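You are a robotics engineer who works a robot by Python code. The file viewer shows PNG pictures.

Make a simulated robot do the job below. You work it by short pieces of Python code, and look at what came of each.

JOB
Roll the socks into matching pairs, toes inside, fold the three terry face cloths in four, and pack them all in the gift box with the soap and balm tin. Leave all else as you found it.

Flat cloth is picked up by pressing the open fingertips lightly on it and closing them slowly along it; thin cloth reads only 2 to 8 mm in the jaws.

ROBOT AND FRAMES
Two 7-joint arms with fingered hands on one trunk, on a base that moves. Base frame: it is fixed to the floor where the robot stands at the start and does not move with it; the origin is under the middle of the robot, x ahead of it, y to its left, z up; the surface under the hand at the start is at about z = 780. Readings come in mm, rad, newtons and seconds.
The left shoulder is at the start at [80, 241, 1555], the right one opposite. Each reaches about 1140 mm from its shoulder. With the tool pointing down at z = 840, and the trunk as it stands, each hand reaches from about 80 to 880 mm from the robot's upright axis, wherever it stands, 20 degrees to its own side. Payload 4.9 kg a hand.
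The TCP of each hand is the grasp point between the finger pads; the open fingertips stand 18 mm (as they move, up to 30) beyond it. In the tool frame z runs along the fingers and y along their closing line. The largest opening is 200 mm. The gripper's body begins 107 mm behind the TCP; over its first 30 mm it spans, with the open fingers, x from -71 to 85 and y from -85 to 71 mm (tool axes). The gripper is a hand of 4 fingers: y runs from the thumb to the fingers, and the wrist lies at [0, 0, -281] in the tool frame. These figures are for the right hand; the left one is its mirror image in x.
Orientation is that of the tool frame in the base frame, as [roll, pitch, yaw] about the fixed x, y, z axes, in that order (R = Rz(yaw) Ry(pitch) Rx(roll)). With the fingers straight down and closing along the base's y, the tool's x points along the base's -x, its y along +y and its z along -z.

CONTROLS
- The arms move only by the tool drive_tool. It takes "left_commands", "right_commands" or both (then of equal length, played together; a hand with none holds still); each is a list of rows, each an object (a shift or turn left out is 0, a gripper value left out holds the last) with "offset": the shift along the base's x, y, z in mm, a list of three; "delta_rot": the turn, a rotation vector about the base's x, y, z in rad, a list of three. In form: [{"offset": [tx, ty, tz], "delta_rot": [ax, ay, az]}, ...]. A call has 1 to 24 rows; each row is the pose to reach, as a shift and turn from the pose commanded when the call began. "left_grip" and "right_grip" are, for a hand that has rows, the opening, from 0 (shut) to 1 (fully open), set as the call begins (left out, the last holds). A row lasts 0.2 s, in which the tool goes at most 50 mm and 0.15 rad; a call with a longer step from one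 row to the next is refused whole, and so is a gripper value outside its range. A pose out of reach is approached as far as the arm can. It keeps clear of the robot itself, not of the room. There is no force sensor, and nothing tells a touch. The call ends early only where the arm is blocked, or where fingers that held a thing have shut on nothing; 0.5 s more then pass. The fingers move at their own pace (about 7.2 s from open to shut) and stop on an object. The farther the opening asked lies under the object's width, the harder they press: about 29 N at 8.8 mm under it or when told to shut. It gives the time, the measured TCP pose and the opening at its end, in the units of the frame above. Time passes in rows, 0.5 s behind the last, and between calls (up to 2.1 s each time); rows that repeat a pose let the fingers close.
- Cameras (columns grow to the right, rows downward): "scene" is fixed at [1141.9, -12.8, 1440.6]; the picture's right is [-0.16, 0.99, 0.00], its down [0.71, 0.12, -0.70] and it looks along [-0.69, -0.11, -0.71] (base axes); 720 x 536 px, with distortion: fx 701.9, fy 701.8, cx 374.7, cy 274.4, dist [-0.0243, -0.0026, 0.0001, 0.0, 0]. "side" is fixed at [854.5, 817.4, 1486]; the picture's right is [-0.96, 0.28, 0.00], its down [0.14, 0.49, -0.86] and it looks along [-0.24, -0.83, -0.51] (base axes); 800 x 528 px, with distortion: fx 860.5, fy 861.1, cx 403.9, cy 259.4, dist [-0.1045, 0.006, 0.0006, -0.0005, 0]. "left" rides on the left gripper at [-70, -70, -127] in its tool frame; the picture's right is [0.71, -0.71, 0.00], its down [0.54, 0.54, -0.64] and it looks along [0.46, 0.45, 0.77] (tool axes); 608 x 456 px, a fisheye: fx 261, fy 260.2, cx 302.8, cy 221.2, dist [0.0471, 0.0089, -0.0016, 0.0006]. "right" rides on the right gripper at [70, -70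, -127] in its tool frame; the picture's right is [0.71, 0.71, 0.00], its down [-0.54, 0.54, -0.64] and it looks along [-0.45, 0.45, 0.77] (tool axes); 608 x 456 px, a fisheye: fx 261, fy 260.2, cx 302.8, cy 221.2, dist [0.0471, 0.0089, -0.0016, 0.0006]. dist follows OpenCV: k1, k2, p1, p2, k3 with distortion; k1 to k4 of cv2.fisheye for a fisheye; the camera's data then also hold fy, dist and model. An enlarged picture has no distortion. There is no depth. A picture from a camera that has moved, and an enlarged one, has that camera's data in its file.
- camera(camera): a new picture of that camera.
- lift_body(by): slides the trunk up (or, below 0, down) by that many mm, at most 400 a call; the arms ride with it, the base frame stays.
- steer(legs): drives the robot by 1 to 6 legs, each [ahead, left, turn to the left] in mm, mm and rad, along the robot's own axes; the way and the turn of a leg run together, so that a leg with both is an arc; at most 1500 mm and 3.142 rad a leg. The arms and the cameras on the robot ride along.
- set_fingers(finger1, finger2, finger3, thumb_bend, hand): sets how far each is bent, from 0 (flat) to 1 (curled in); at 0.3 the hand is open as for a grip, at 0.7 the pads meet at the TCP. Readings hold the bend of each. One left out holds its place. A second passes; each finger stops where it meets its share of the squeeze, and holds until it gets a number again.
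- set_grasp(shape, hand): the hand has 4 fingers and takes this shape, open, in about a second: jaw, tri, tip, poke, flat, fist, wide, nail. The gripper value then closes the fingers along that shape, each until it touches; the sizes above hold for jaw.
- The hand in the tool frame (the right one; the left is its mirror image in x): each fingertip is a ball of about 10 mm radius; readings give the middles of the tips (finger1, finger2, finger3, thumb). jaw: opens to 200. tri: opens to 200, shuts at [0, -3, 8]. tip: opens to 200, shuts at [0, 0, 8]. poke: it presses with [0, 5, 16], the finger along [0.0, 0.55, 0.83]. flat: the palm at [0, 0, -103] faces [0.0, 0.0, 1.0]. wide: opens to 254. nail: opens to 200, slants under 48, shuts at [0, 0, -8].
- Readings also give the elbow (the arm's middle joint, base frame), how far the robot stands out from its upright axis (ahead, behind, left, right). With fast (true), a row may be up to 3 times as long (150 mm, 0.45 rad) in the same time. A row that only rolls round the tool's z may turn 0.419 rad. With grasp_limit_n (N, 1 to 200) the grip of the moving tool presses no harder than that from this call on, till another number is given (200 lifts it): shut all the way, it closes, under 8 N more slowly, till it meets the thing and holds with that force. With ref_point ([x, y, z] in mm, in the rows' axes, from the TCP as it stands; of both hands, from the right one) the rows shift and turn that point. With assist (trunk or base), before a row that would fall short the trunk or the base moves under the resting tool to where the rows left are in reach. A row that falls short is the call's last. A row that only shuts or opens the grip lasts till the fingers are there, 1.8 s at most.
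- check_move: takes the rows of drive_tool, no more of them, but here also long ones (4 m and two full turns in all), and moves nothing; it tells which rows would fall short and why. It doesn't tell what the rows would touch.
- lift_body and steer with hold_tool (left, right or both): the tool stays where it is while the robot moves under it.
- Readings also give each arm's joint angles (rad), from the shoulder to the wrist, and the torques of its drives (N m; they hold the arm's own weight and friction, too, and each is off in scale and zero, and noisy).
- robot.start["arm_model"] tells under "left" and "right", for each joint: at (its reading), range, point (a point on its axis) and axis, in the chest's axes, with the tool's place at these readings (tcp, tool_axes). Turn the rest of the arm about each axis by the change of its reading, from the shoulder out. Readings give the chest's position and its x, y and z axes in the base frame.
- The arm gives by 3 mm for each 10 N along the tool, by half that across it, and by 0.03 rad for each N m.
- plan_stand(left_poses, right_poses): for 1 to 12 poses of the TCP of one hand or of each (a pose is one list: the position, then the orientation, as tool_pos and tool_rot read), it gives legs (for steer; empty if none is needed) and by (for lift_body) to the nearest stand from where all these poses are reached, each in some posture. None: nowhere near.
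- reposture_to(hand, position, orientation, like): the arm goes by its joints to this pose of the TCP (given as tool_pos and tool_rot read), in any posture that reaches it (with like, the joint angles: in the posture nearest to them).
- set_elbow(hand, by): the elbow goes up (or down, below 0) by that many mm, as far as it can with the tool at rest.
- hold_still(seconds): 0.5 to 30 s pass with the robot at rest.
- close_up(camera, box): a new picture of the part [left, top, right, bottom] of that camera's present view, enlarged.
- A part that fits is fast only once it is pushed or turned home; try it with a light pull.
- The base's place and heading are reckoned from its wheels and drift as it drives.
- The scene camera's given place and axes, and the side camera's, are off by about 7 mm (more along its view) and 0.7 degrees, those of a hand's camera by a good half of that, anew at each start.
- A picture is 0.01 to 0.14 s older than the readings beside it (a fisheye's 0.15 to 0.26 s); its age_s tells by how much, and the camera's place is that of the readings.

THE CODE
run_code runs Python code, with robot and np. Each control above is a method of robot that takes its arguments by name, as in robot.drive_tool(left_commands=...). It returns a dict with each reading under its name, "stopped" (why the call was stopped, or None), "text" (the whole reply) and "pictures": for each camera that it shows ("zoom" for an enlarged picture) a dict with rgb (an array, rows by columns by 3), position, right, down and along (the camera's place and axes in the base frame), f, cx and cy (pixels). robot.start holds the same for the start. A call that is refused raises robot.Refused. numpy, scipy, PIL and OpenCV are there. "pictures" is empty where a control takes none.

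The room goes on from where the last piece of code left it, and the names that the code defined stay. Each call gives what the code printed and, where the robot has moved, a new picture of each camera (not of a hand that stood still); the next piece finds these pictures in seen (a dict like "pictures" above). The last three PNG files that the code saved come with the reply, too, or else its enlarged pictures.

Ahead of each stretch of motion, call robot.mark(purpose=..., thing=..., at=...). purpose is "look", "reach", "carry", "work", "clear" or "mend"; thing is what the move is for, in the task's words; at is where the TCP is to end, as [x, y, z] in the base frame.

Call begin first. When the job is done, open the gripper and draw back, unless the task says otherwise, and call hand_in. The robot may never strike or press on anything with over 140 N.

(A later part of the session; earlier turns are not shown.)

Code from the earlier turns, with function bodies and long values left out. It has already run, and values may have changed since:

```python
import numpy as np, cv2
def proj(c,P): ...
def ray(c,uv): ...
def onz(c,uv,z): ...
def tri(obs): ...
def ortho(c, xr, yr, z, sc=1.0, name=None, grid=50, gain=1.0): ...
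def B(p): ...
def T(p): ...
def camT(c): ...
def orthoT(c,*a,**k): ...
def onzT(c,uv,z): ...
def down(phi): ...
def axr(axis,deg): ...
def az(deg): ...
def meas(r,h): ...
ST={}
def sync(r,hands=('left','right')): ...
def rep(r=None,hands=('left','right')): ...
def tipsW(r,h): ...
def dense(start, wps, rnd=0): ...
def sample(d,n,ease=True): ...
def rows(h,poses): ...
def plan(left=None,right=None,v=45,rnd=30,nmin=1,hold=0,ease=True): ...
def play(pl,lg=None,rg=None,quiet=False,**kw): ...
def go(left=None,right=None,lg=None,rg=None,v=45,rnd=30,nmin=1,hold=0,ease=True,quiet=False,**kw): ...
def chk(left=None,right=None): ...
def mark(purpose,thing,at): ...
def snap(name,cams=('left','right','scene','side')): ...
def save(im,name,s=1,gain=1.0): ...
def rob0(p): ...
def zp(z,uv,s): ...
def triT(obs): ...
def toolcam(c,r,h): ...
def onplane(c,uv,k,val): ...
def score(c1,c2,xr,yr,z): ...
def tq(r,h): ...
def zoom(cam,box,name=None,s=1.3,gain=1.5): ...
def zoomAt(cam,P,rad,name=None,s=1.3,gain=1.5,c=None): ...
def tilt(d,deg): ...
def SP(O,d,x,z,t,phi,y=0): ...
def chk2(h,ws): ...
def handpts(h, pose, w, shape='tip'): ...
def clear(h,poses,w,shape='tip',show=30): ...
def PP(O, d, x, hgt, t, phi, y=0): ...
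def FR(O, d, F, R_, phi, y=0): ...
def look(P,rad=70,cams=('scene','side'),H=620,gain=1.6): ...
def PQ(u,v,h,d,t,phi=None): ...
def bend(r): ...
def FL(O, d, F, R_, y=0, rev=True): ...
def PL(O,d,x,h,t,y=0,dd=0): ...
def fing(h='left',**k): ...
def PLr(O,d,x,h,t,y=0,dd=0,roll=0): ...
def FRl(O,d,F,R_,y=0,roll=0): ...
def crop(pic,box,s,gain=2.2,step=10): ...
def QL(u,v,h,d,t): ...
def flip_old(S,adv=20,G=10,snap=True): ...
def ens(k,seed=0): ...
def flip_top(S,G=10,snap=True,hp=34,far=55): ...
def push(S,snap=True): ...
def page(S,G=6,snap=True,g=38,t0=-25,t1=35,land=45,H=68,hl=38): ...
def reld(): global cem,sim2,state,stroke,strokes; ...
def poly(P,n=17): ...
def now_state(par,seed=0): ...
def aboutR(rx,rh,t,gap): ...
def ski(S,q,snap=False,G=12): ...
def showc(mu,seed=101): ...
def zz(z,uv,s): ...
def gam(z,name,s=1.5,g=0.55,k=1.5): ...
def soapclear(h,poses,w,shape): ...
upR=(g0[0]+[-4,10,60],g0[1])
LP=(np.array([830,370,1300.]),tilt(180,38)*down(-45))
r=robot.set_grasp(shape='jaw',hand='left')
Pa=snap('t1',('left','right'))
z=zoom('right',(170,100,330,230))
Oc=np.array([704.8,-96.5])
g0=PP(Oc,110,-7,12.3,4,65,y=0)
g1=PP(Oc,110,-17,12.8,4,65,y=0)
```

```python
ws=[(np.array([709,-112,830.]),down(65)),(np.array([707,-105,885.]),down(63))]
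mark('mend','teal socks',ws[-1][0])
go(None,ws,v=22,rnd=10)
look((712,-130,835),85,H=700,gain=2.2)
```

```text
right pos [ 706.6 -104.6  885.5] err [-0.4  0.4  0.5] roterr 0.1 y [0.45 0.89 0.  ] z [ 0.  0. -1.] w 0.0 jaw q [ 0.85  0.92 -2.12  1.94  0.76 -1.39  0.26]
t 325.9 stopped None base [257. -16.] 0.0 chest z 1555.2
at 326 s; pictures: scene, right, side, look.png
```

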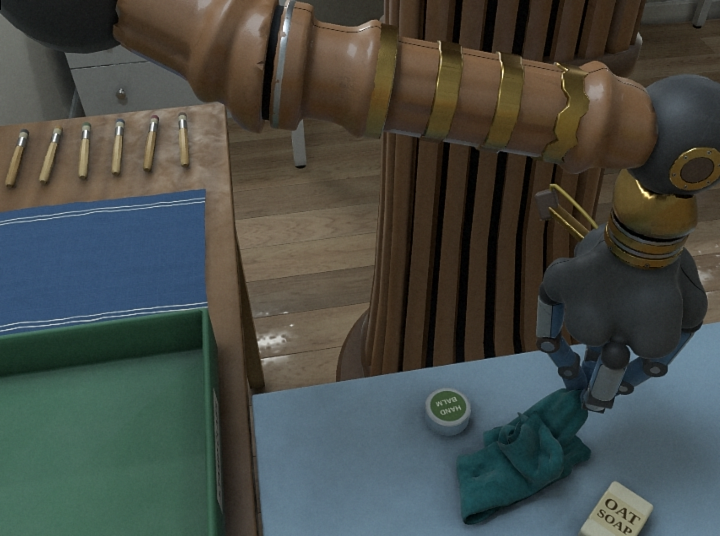

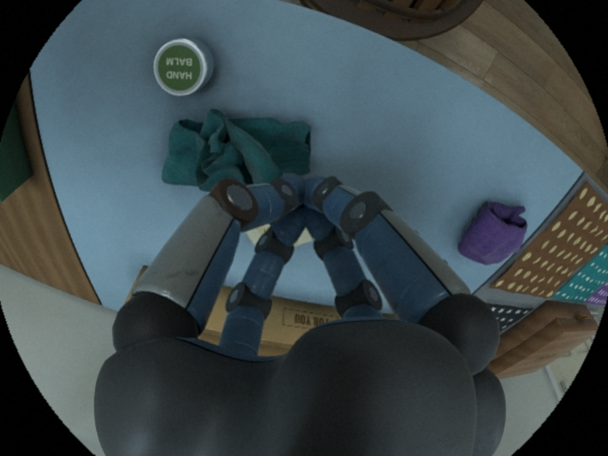

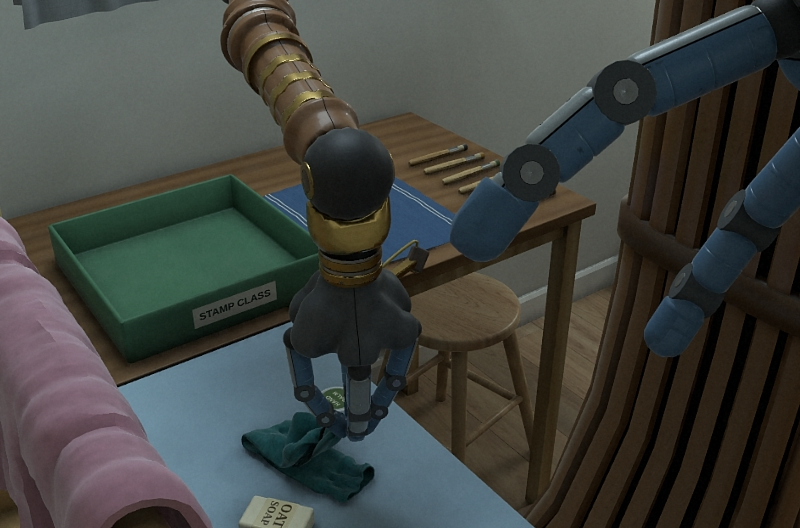

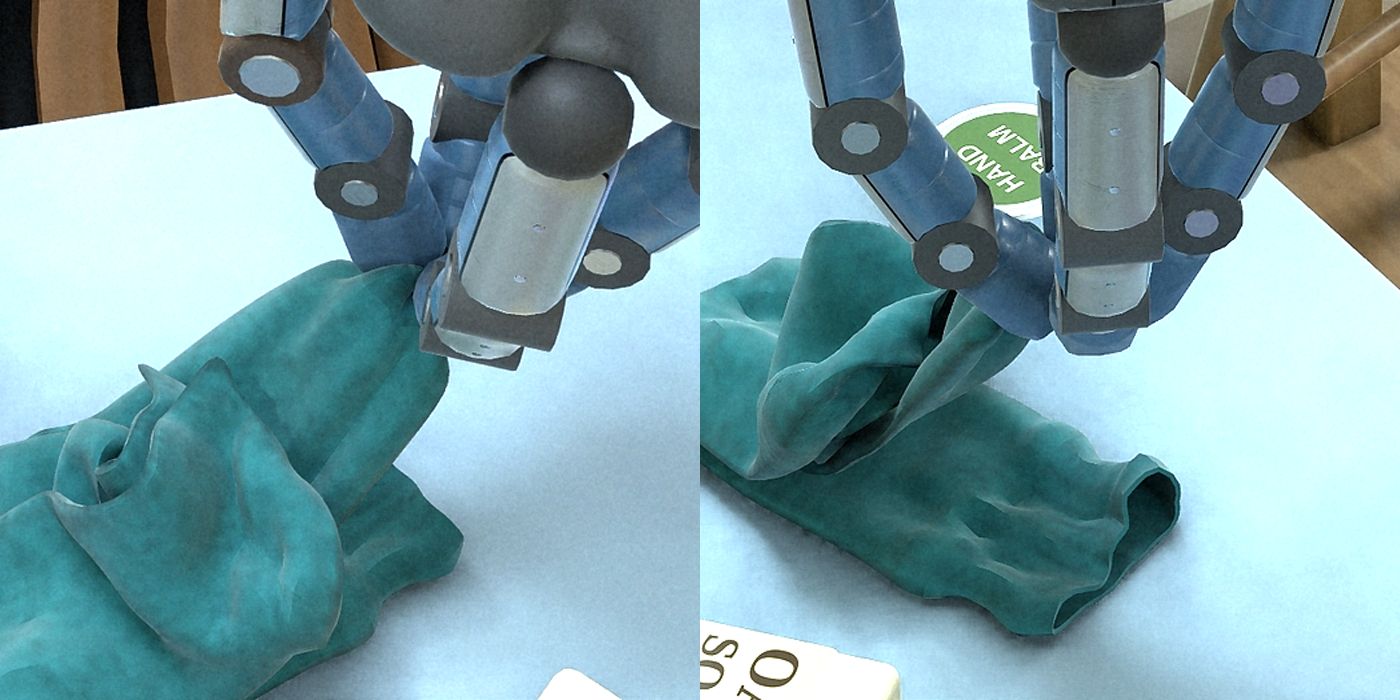

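```python
a=PP(Oc,110,-12,24,0,65); b=PP(Oc,110,-33,22,0,65); c=PP(Oc,110,-35,11.0,0,65)
print(soapclear('right',[a,b,c],[20,66,66],'jaw'))
mark('mend','teal socks',c[0])
go(None,[(a[0]+[-2,6,30],a[1]),a],v=30,rnd=10,quiet=True)
pl={'right':[a]*5+[(a[0]*(1-t)+b[0]*t+[0,0,5*np.sin(np.pi*t)],a[1]) for t in np.linspace(0.15,1,6)]+[(b[0]*.5+c[0]*.5,c[1]),c]}
play(pl,rg=66/200)
print(tipsW(ST['r'],'right'))
zoomAt('right',(716,-128,790),70,'a.png',s=1.3,gain=2.4);
```

```text
22.3
right pos [ 715.7 -129.5  801.8] err [-1.1 -0.1  2.8] roterr 0.7 y [ 0.43  0.9  -0.01] z [-0.01 -0.01 -1.  ] w 66.8 jaw q [ 0.84  0.88 -2.2   1.74  0.73 -1.23  0.15]
t 330.6 stopped None base [256. -16.] 0.0 chest z 1555.4
[[ 676.5 -111.7  793.6]
 [ 733.6  -90.2  792.9]
 [ 753.9 -147.1  793.3]
 [ 698.4 -167.4  795.1]]
at 331 s; pictures: scene, right, side, a.png
```

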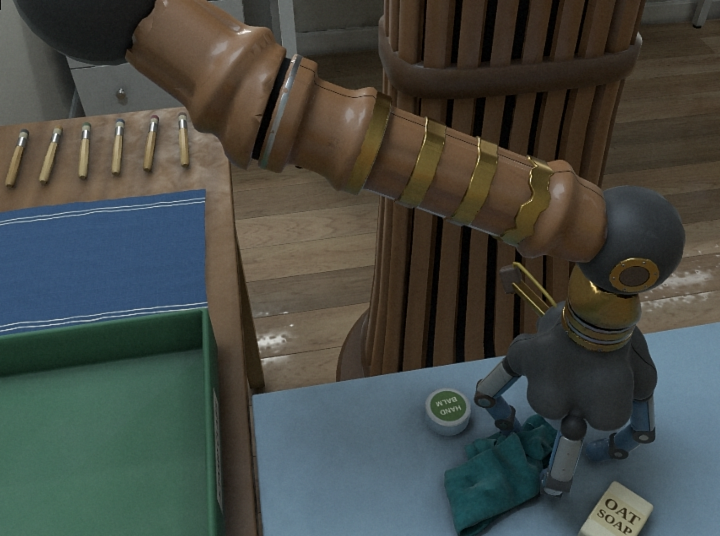

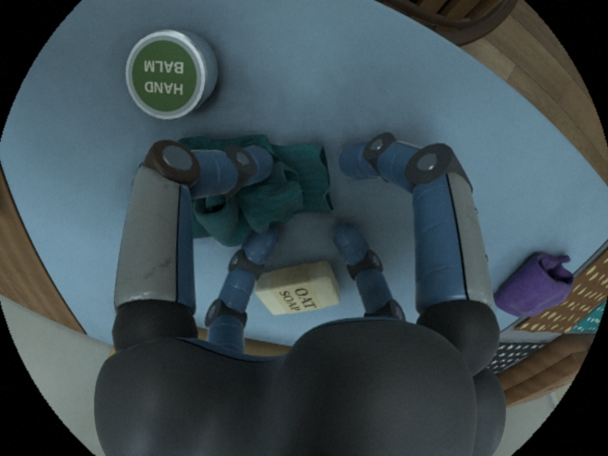

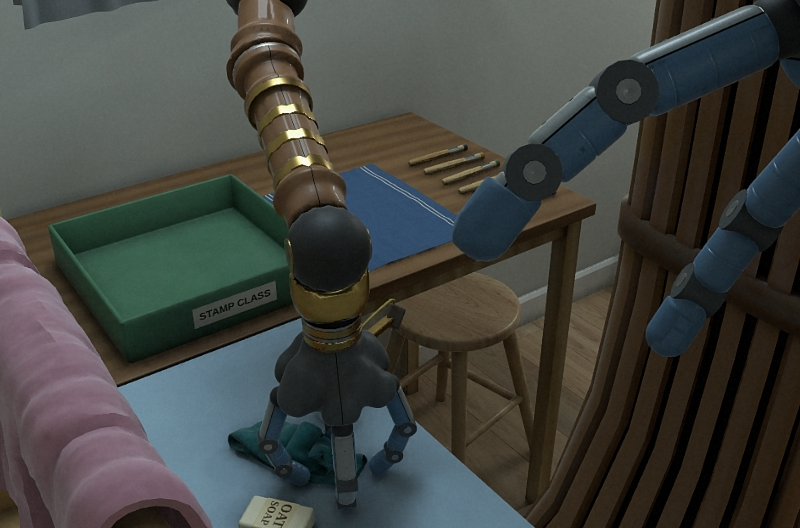

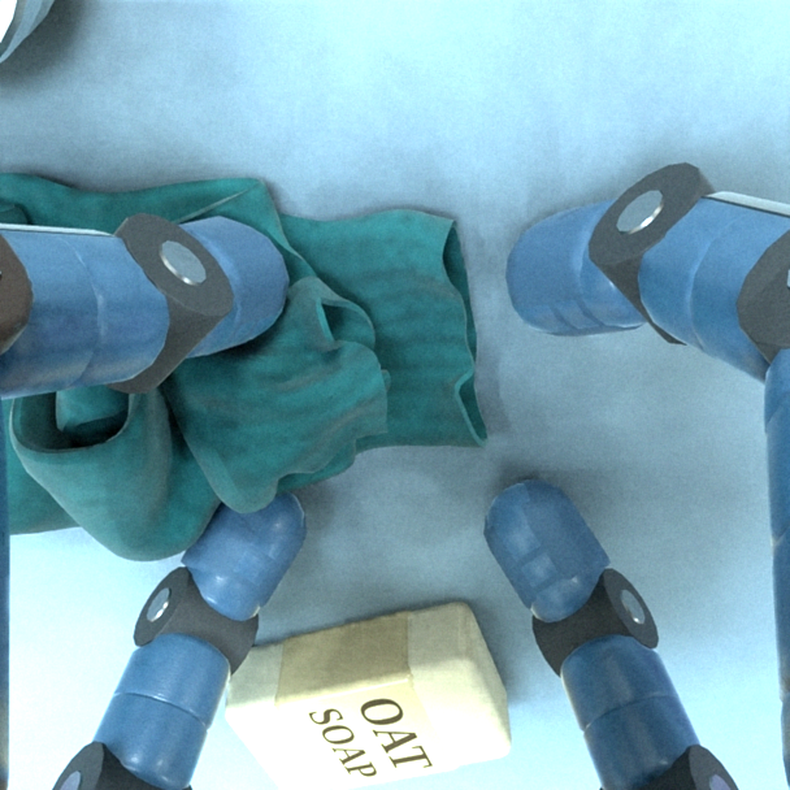

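```python
e=PP(Oc,110,-52,12.5,0,65,y=1)
mark('mend','teal socks',e[0])
go(None,[e],rg=0,nmin=11,hold=2,ease=False,grasp_limit_n=12)
print(tipsW(ST['r'],'right'))
zoomAt('right',(720,-142,795),60,'a.png',s=1.1,gain=2.4)
go(None,[(e[0]+[0,2,25],e[1]),(e[0]+[-6,22,80],down(63))],v=22,rnd=10)
look((718,-150,835),90,H=700,gain=2.2)
```

```text
right pos [ 721.4 -144.8  804.4] err [-0.3  0.9  3.9] roterr 0.1 y [0.42 0.91 0.  ] z [ 0.  0. -1.] w 21.1 jaw q [ 0.88  0.9  -2.21  1.75  0.74 -1.21  0.13]
t 333.7 stopped None base [256. -16.] 0.0 chest z 1555.3
[[ 711.3 -143.2  791.9]
 [ 723.6 -137.5  795.3]
 [ 727.7 -150.7  792. ]
 [ 708.  -172.6  798.7]]
right pos [ 714.5 -123.6  881. ] err [-1.2  0.1  0.5] roterr 0.3 y [ 0.45  0.89 -0.  ] z [-0. -0. -1.] w 19.6 jaw q [ 0.87  0.95 -2.14  1.93  0.78 -1.36  0.23]
t 335.6 stopped None base [257. -16.] 0.0 chest z 1554.9
at 336 s; pictures: scene, right, side, a.png, look.png
```

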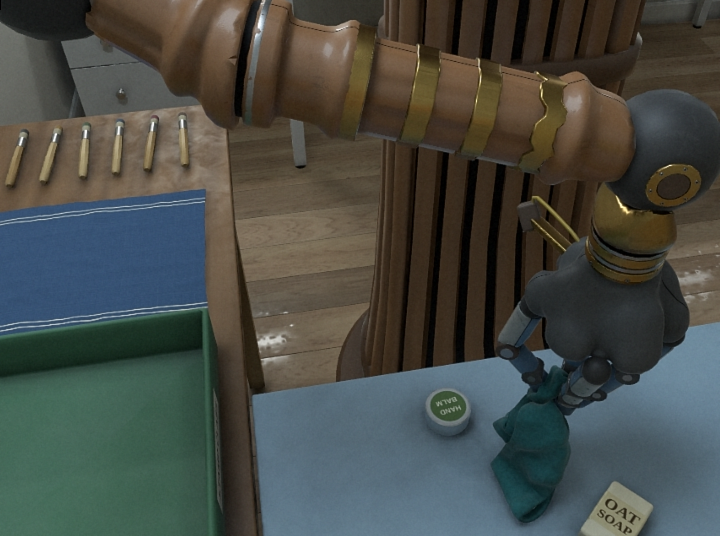

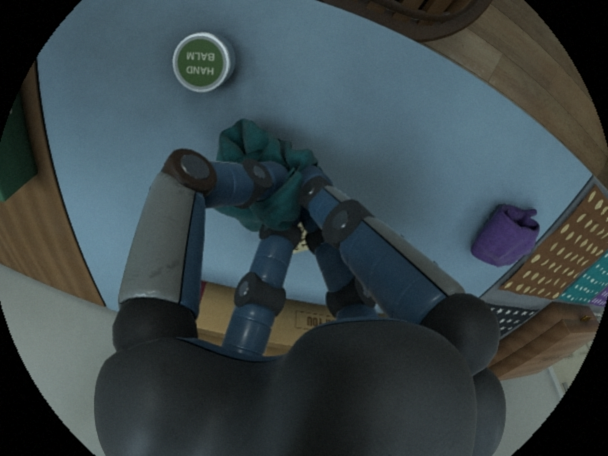

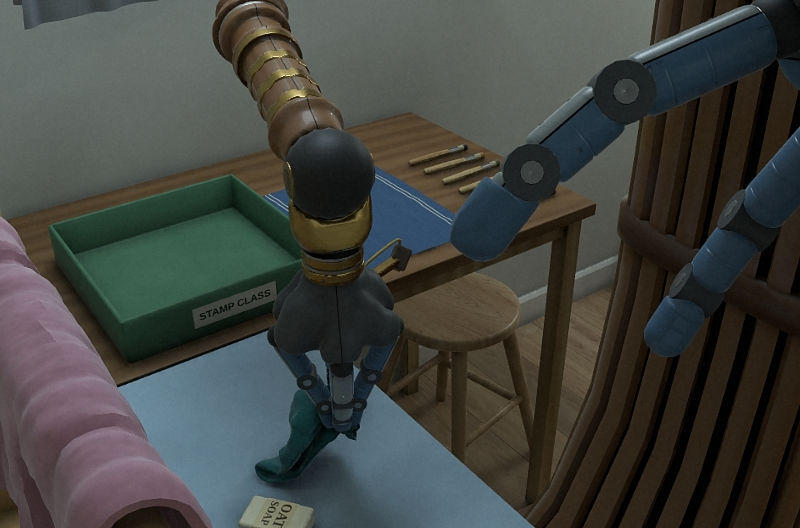

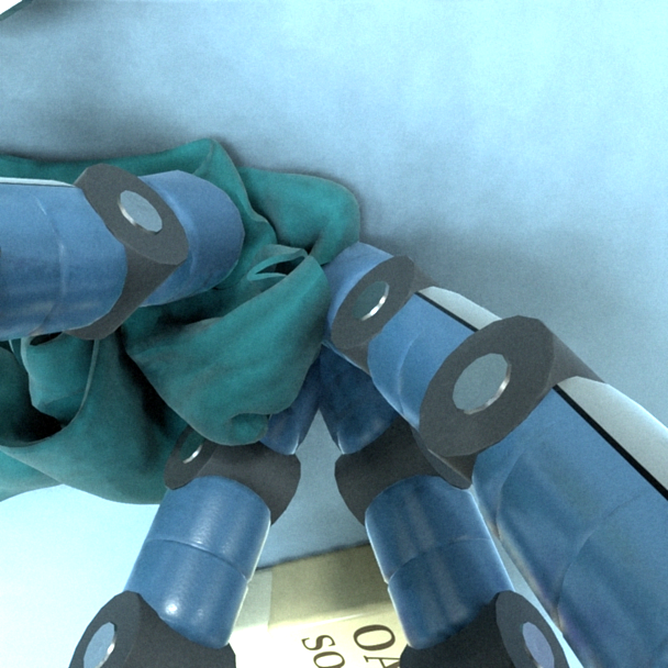

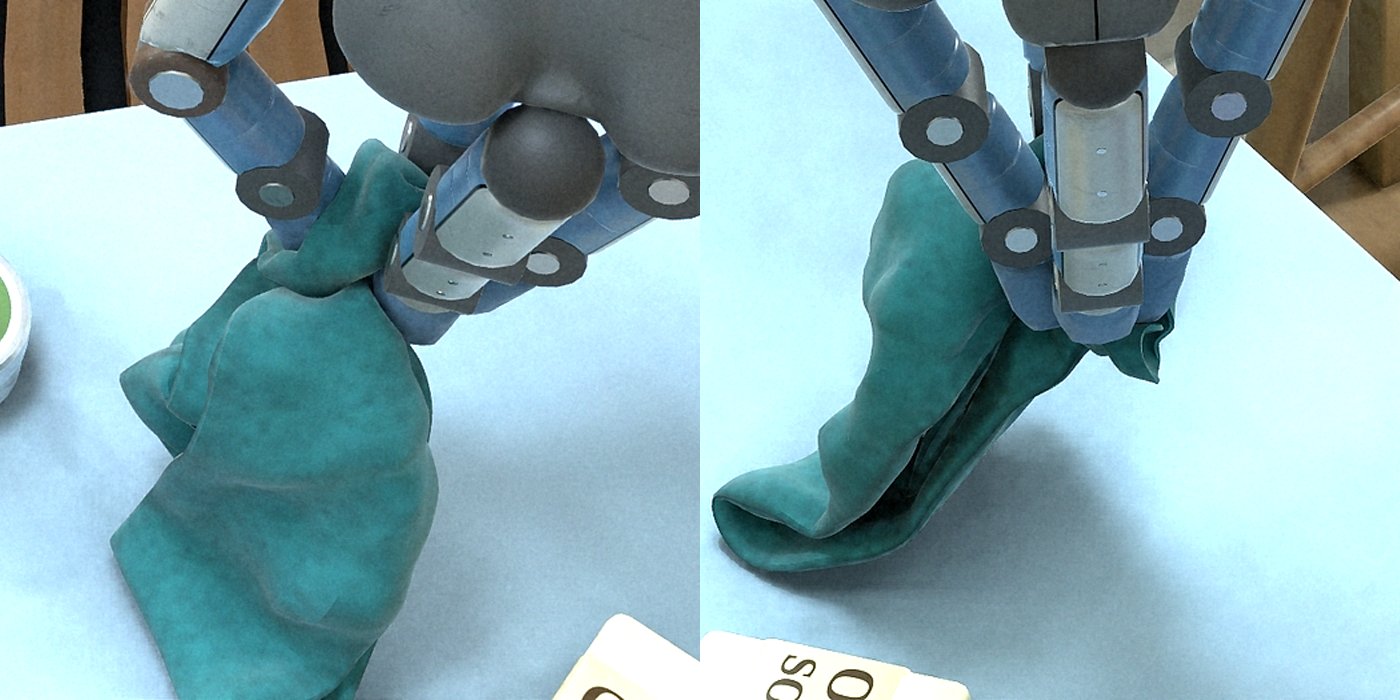

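```python
ws=[(np.array([712,-95,980.]),down(60)),(np.array([708,-40,1100.]),down(55))]
mark('mend','teal socks',ws[-1][0])
go(None,ws,v=42,rnd=30)
look((712,-55,990),150,H=800,gain=2.2)
```

```text
right pos [ 707.6  -39.9 1100.6] err [-0.4  0.1  0.6] roterr 0.2 y [ 0.57  0.82 -0.  ] z [-0. -0. -1.] w 19.6 jaw q [ 0.62  1.08 -1.75  2.21  1.07 -1.73  0.63]
t 337.6 stopped None base [256. -16.] 0.0 chest z 1555.1
at 338 s; pictures: scene, right, side, look.png
```

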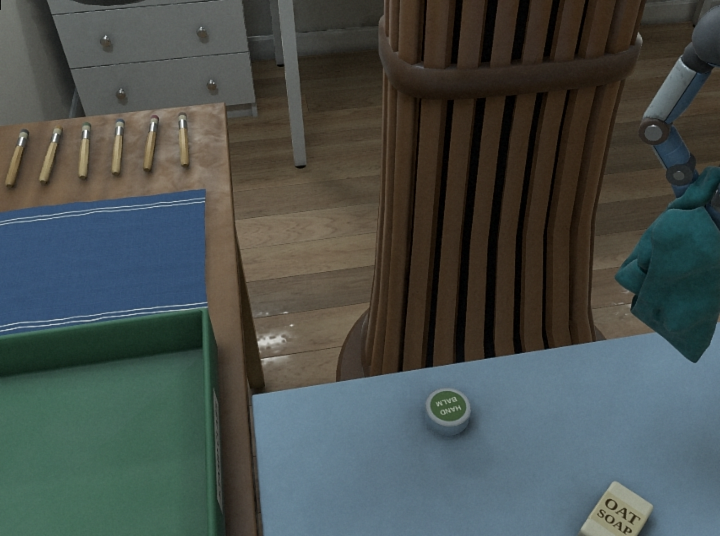

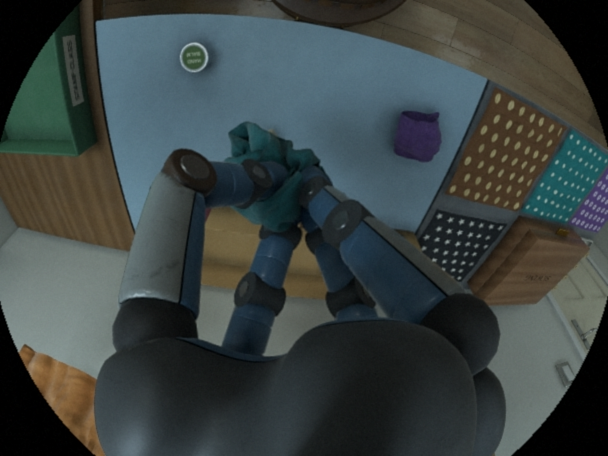

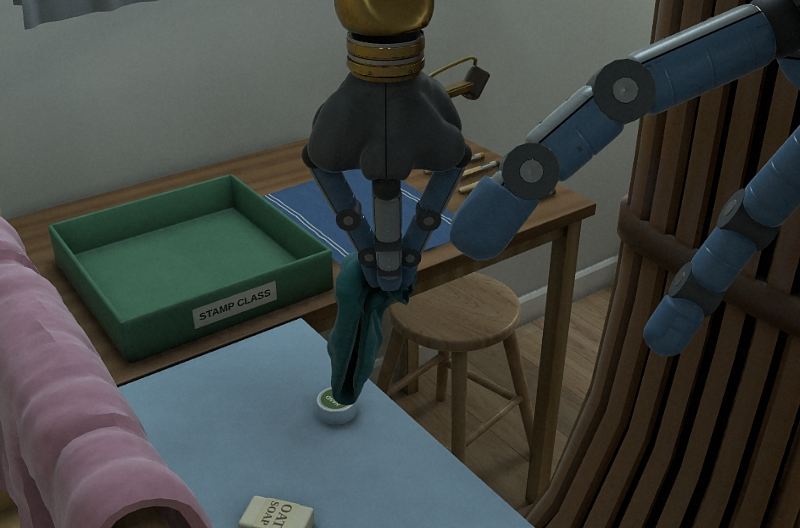

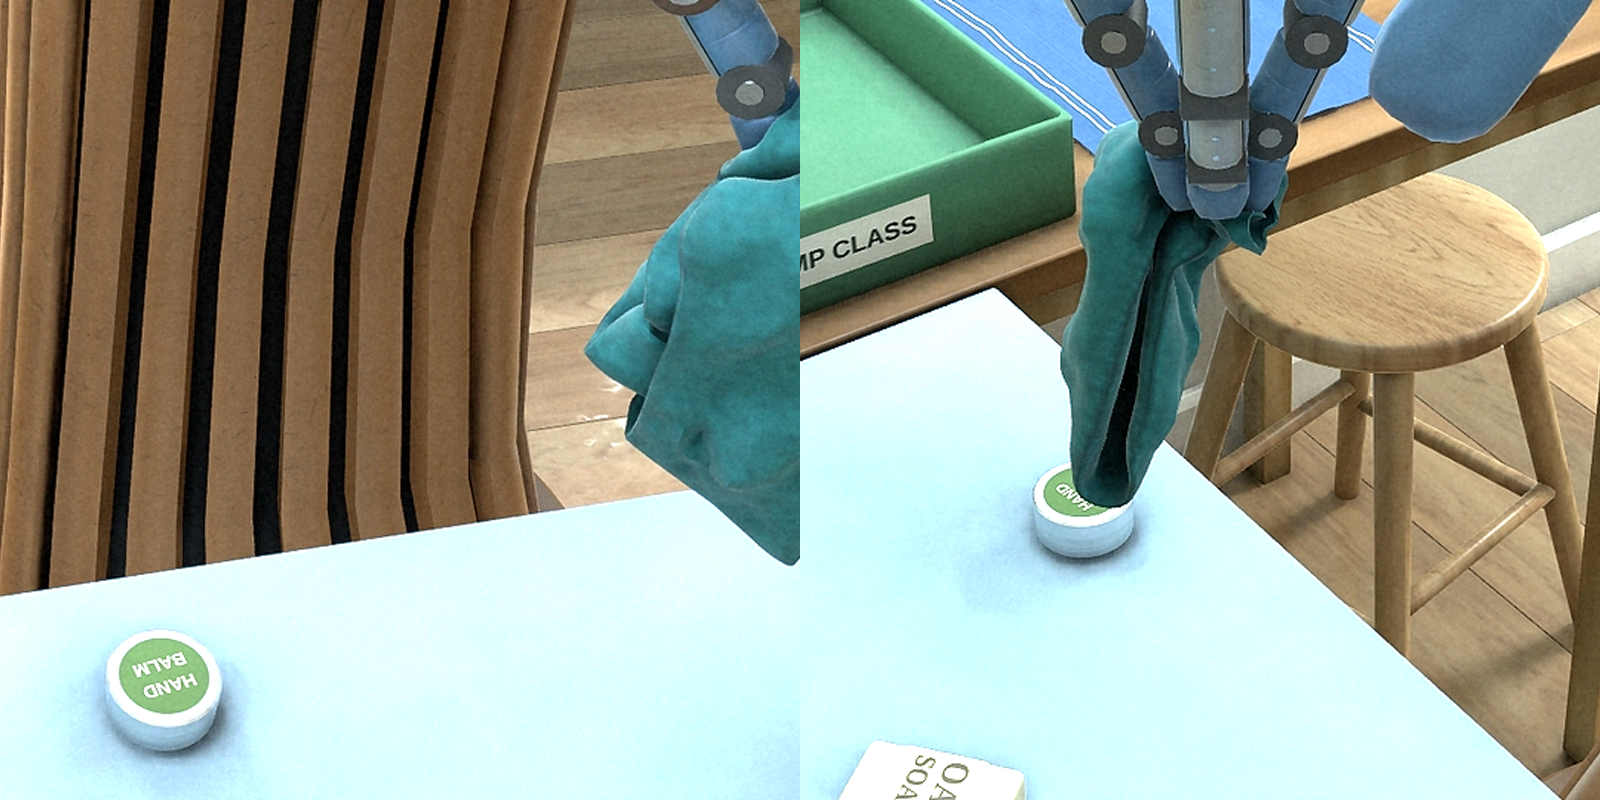

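```python
gam(zoomAt('right',(708,-48,1085),55),'a.png',1.5,0.6,1.8)
gam(zoom('scene',(605,120,720,370)),'b.png',1.4,0.6,1.8)
gam(zoom('side',(315,230,435,415)),'c.png',1.4,0.6,1.8)
print(ST['r']['right_fingertips'],[ (k,v) for k,v in ST['r'].items() if 'bend' in k or 'finger' in k])
```

```text
[[11.0, -7.8, 13.7], [1.0, 2.0, 9.2], [-8.2, -6.8, 12.9], [-0.5, -27.9, 4.4]] [('left_bend', [0.3, 0.3, 0.3, 0.29]), ('left_fingertips', [[-109.7, -0.1, 8.0], [-0.3, 110.4, 8.2], [110.5, 0.1, 8.3], [0.4, -108.7, 7.9]]), ('right_bend', [0.65, 0.71, 0.67, 0.61]), ('right_fingertips', [[11.0, -7.8, 13.7], [1.0, 2.0, 9.2], [-8.2, -6.8, 12.9], [-0.5, -27.9, 4.4]])]
at 338 s; pictures: a.png, b.png, c.png
```

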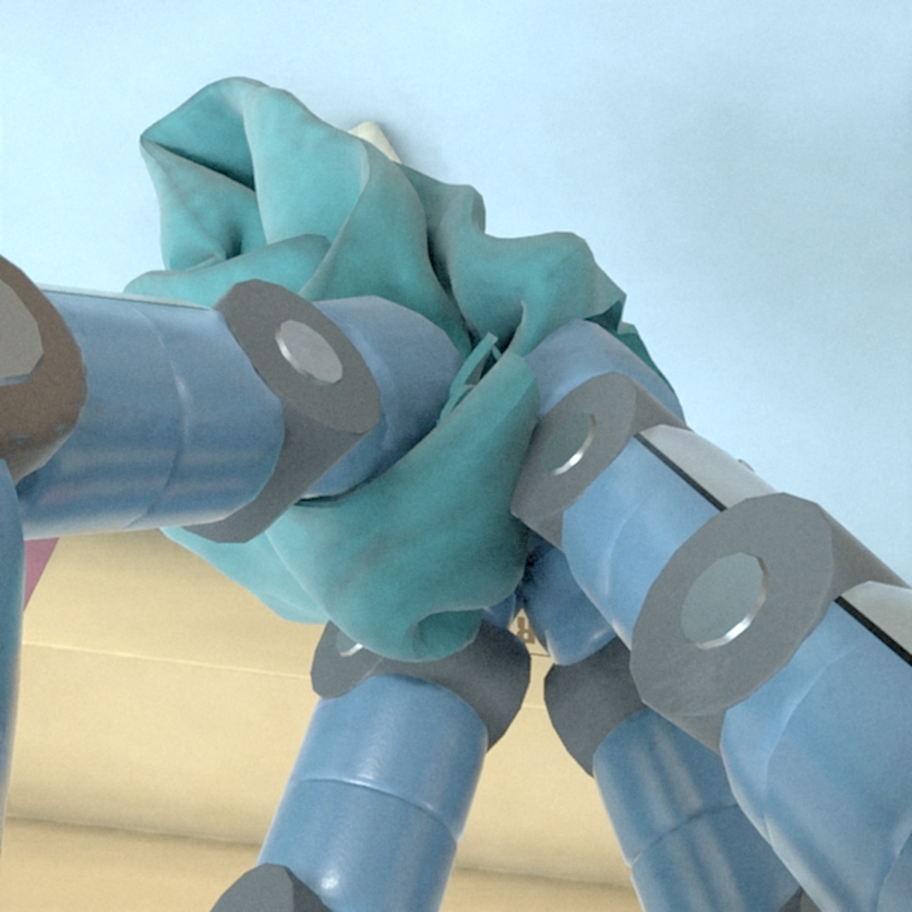

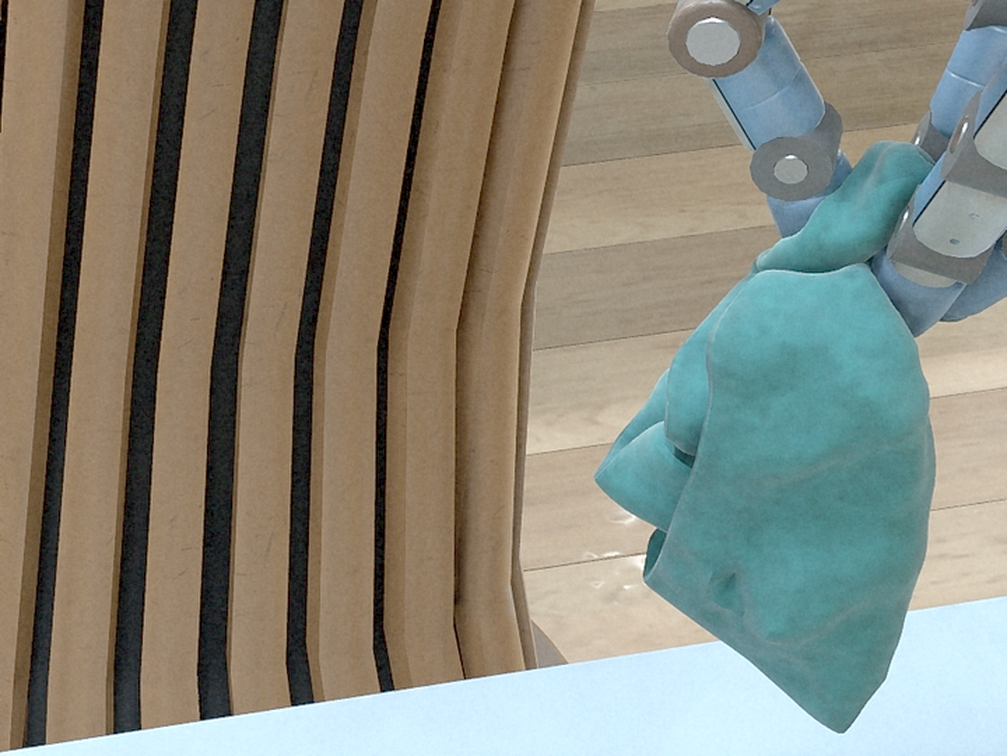

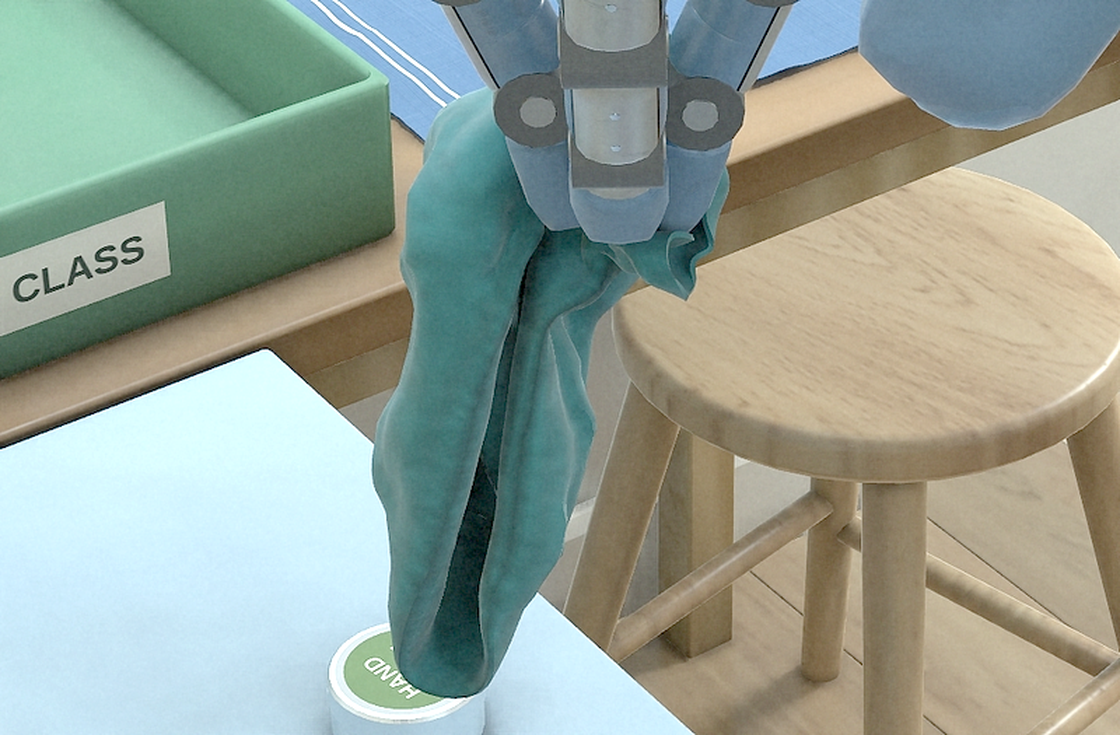

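```python
ws=[(np.array([704,-38,1050.]),down(140)),(np.array([700,-45,965.]),down(224)),(np.array([722,-122,885.]),down(228)),(np.array([746,-192,818.]),down(230))]
print(soapclear('right',ws,20,'jaw')); clear('right',ws+[(np.array([746,-192,812.]),down(230))],[20,20,20,20,60],'jaw'); chk2('right',ws)
mark('mend','teal socks',ws[-1][0])
go(None,ws[:2],v=45,rnd=30)
look((705,-50,900),110,H=700,gain=2.2)
```

```text
36.8
clear {'tin': (16.9, 4, 1), 'table': (13.5, 4, 0)}
right ['every row is in reach']
right pos [699.  -45.1 965. ] err [-1.  -0.1  0. ] roterr 0.3 y [-0.72 -0.69  0.  ] z [-0. -0. -1.] w 19.3 jaw q [ 0.39  1.43 -2.25  2.05  1.08 -1.06 -2.06]
t 343.0 stopped None base [256. -16.] 0.0 chest z 1555.2
at 343 s; pictures: scene, right, side, look.png
```

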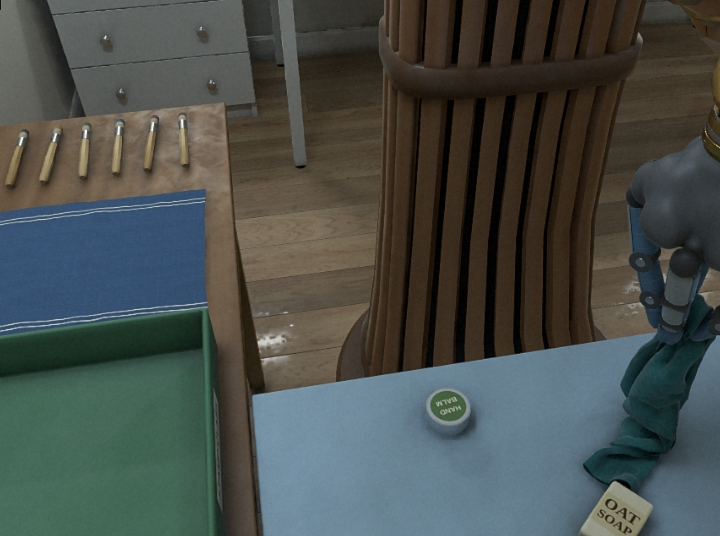

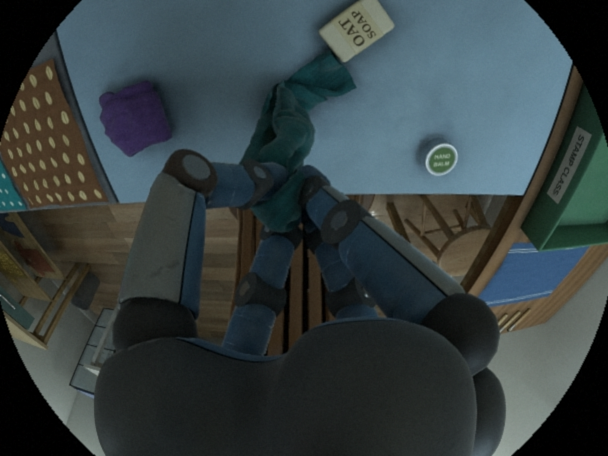

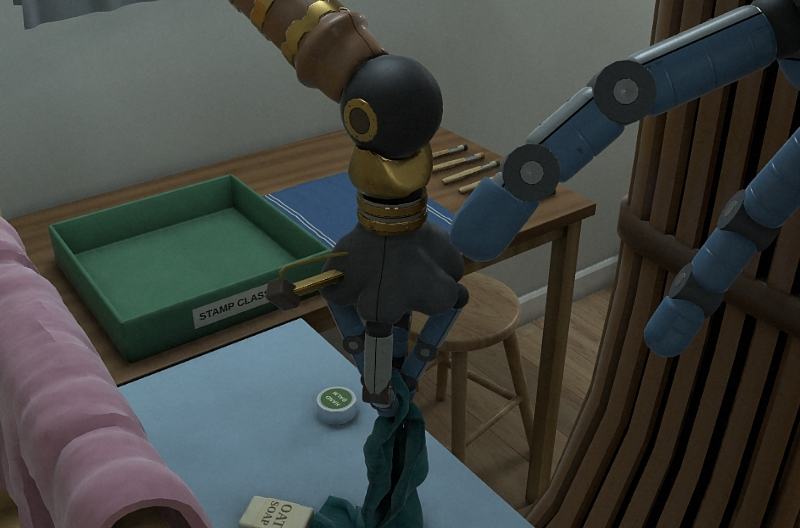

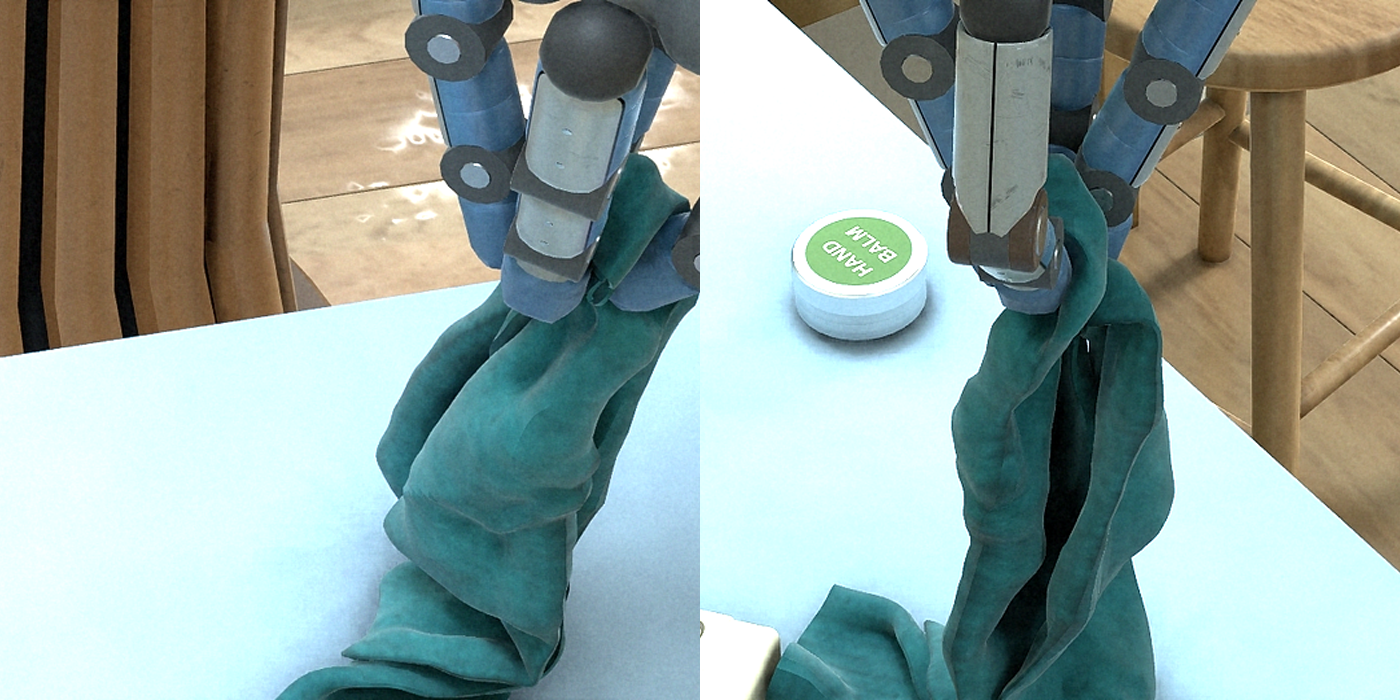

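```python
gam(zoom('right',(215,35,385,240)),'a.png',1.7,0.65,1.8)
gam(zoom('scene',(570,290,720,500)),'b.png',1.6,0.65,1.8)
gam(zoom('side',(290,350,450,528)),'c.png',1.5,0.65,1.8)
print(ST['r']['right_fingertips'])
```

```text
[[10.7, -8.3, 13.5], [1.2, 3.3, 8.6], [-7.9, -5.9, 12.2], [0.1, -27.2, 3.8]]
at 345 s; pictures: a.png, b.png, c.png
```

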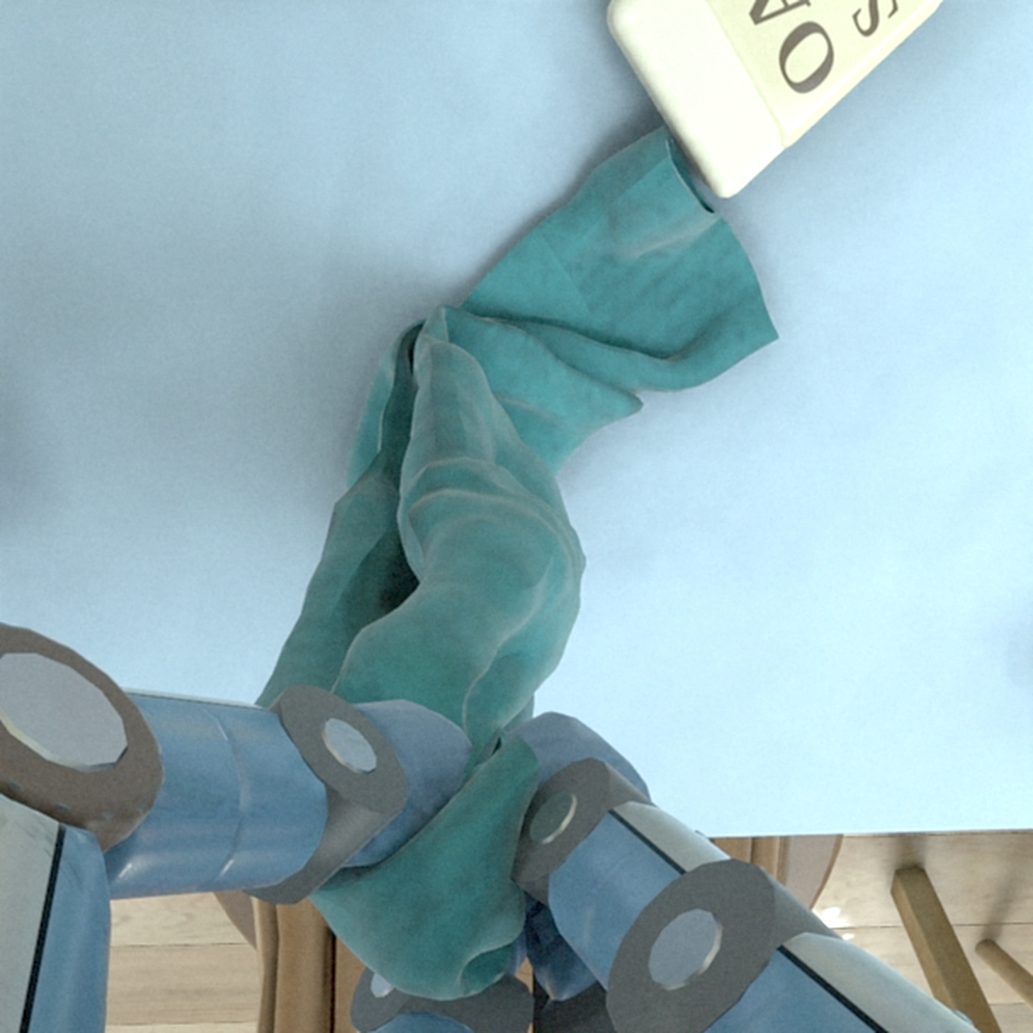

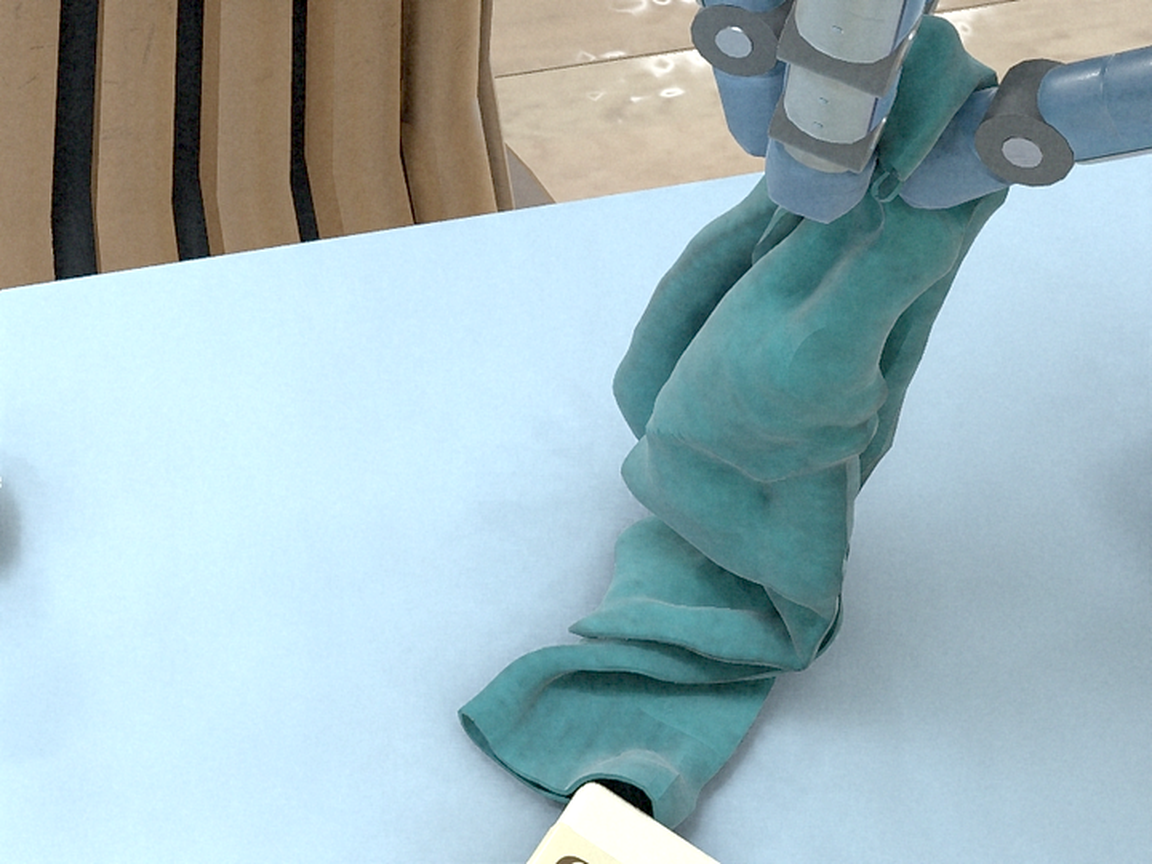

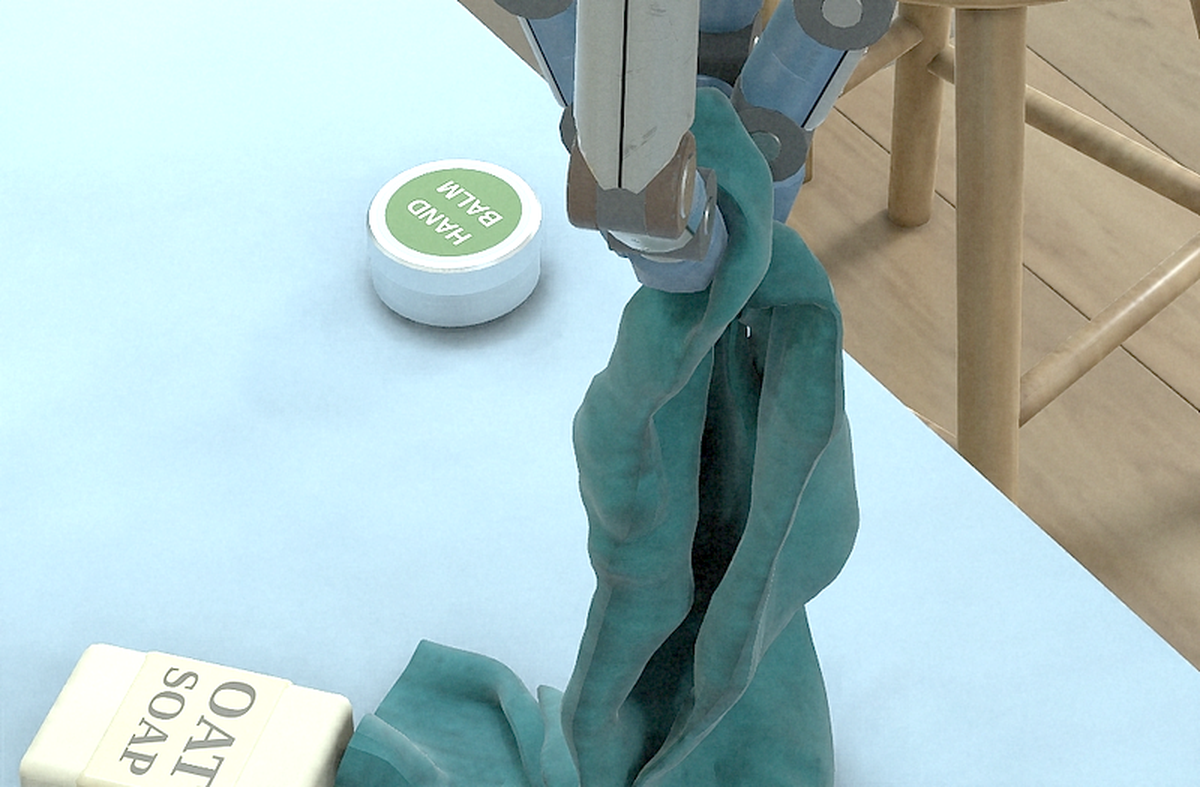

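```python
ws=[(np.array([706,-70,1050.]),down(224)),(np.array([728,-185,1085.]),down(224))]
chk2('right',ws)
mark('mend','teal socks',ws[-1][0])
go(None,ws,v=40,rnd=40)
look((728,-190,950),160,H=850,gain=2.2)
```

```text
right ['every row is in reach']
right pos [ 727.2 -184.9 1085.3] err [-0.8  0.1  0.3] roterr 0.4 y [-0.72 -0.69  0.  ] z [-0. -0. -1.] w 19.3 jaw q [ 0.72  1.72 -2.19  2.28  1.26 -1.01 -2.31]
t 347.2 stopped None base [257. -16.] 0.0 chest z 1555.5
at 347 s; pictures: scene, right, side, look.png
```

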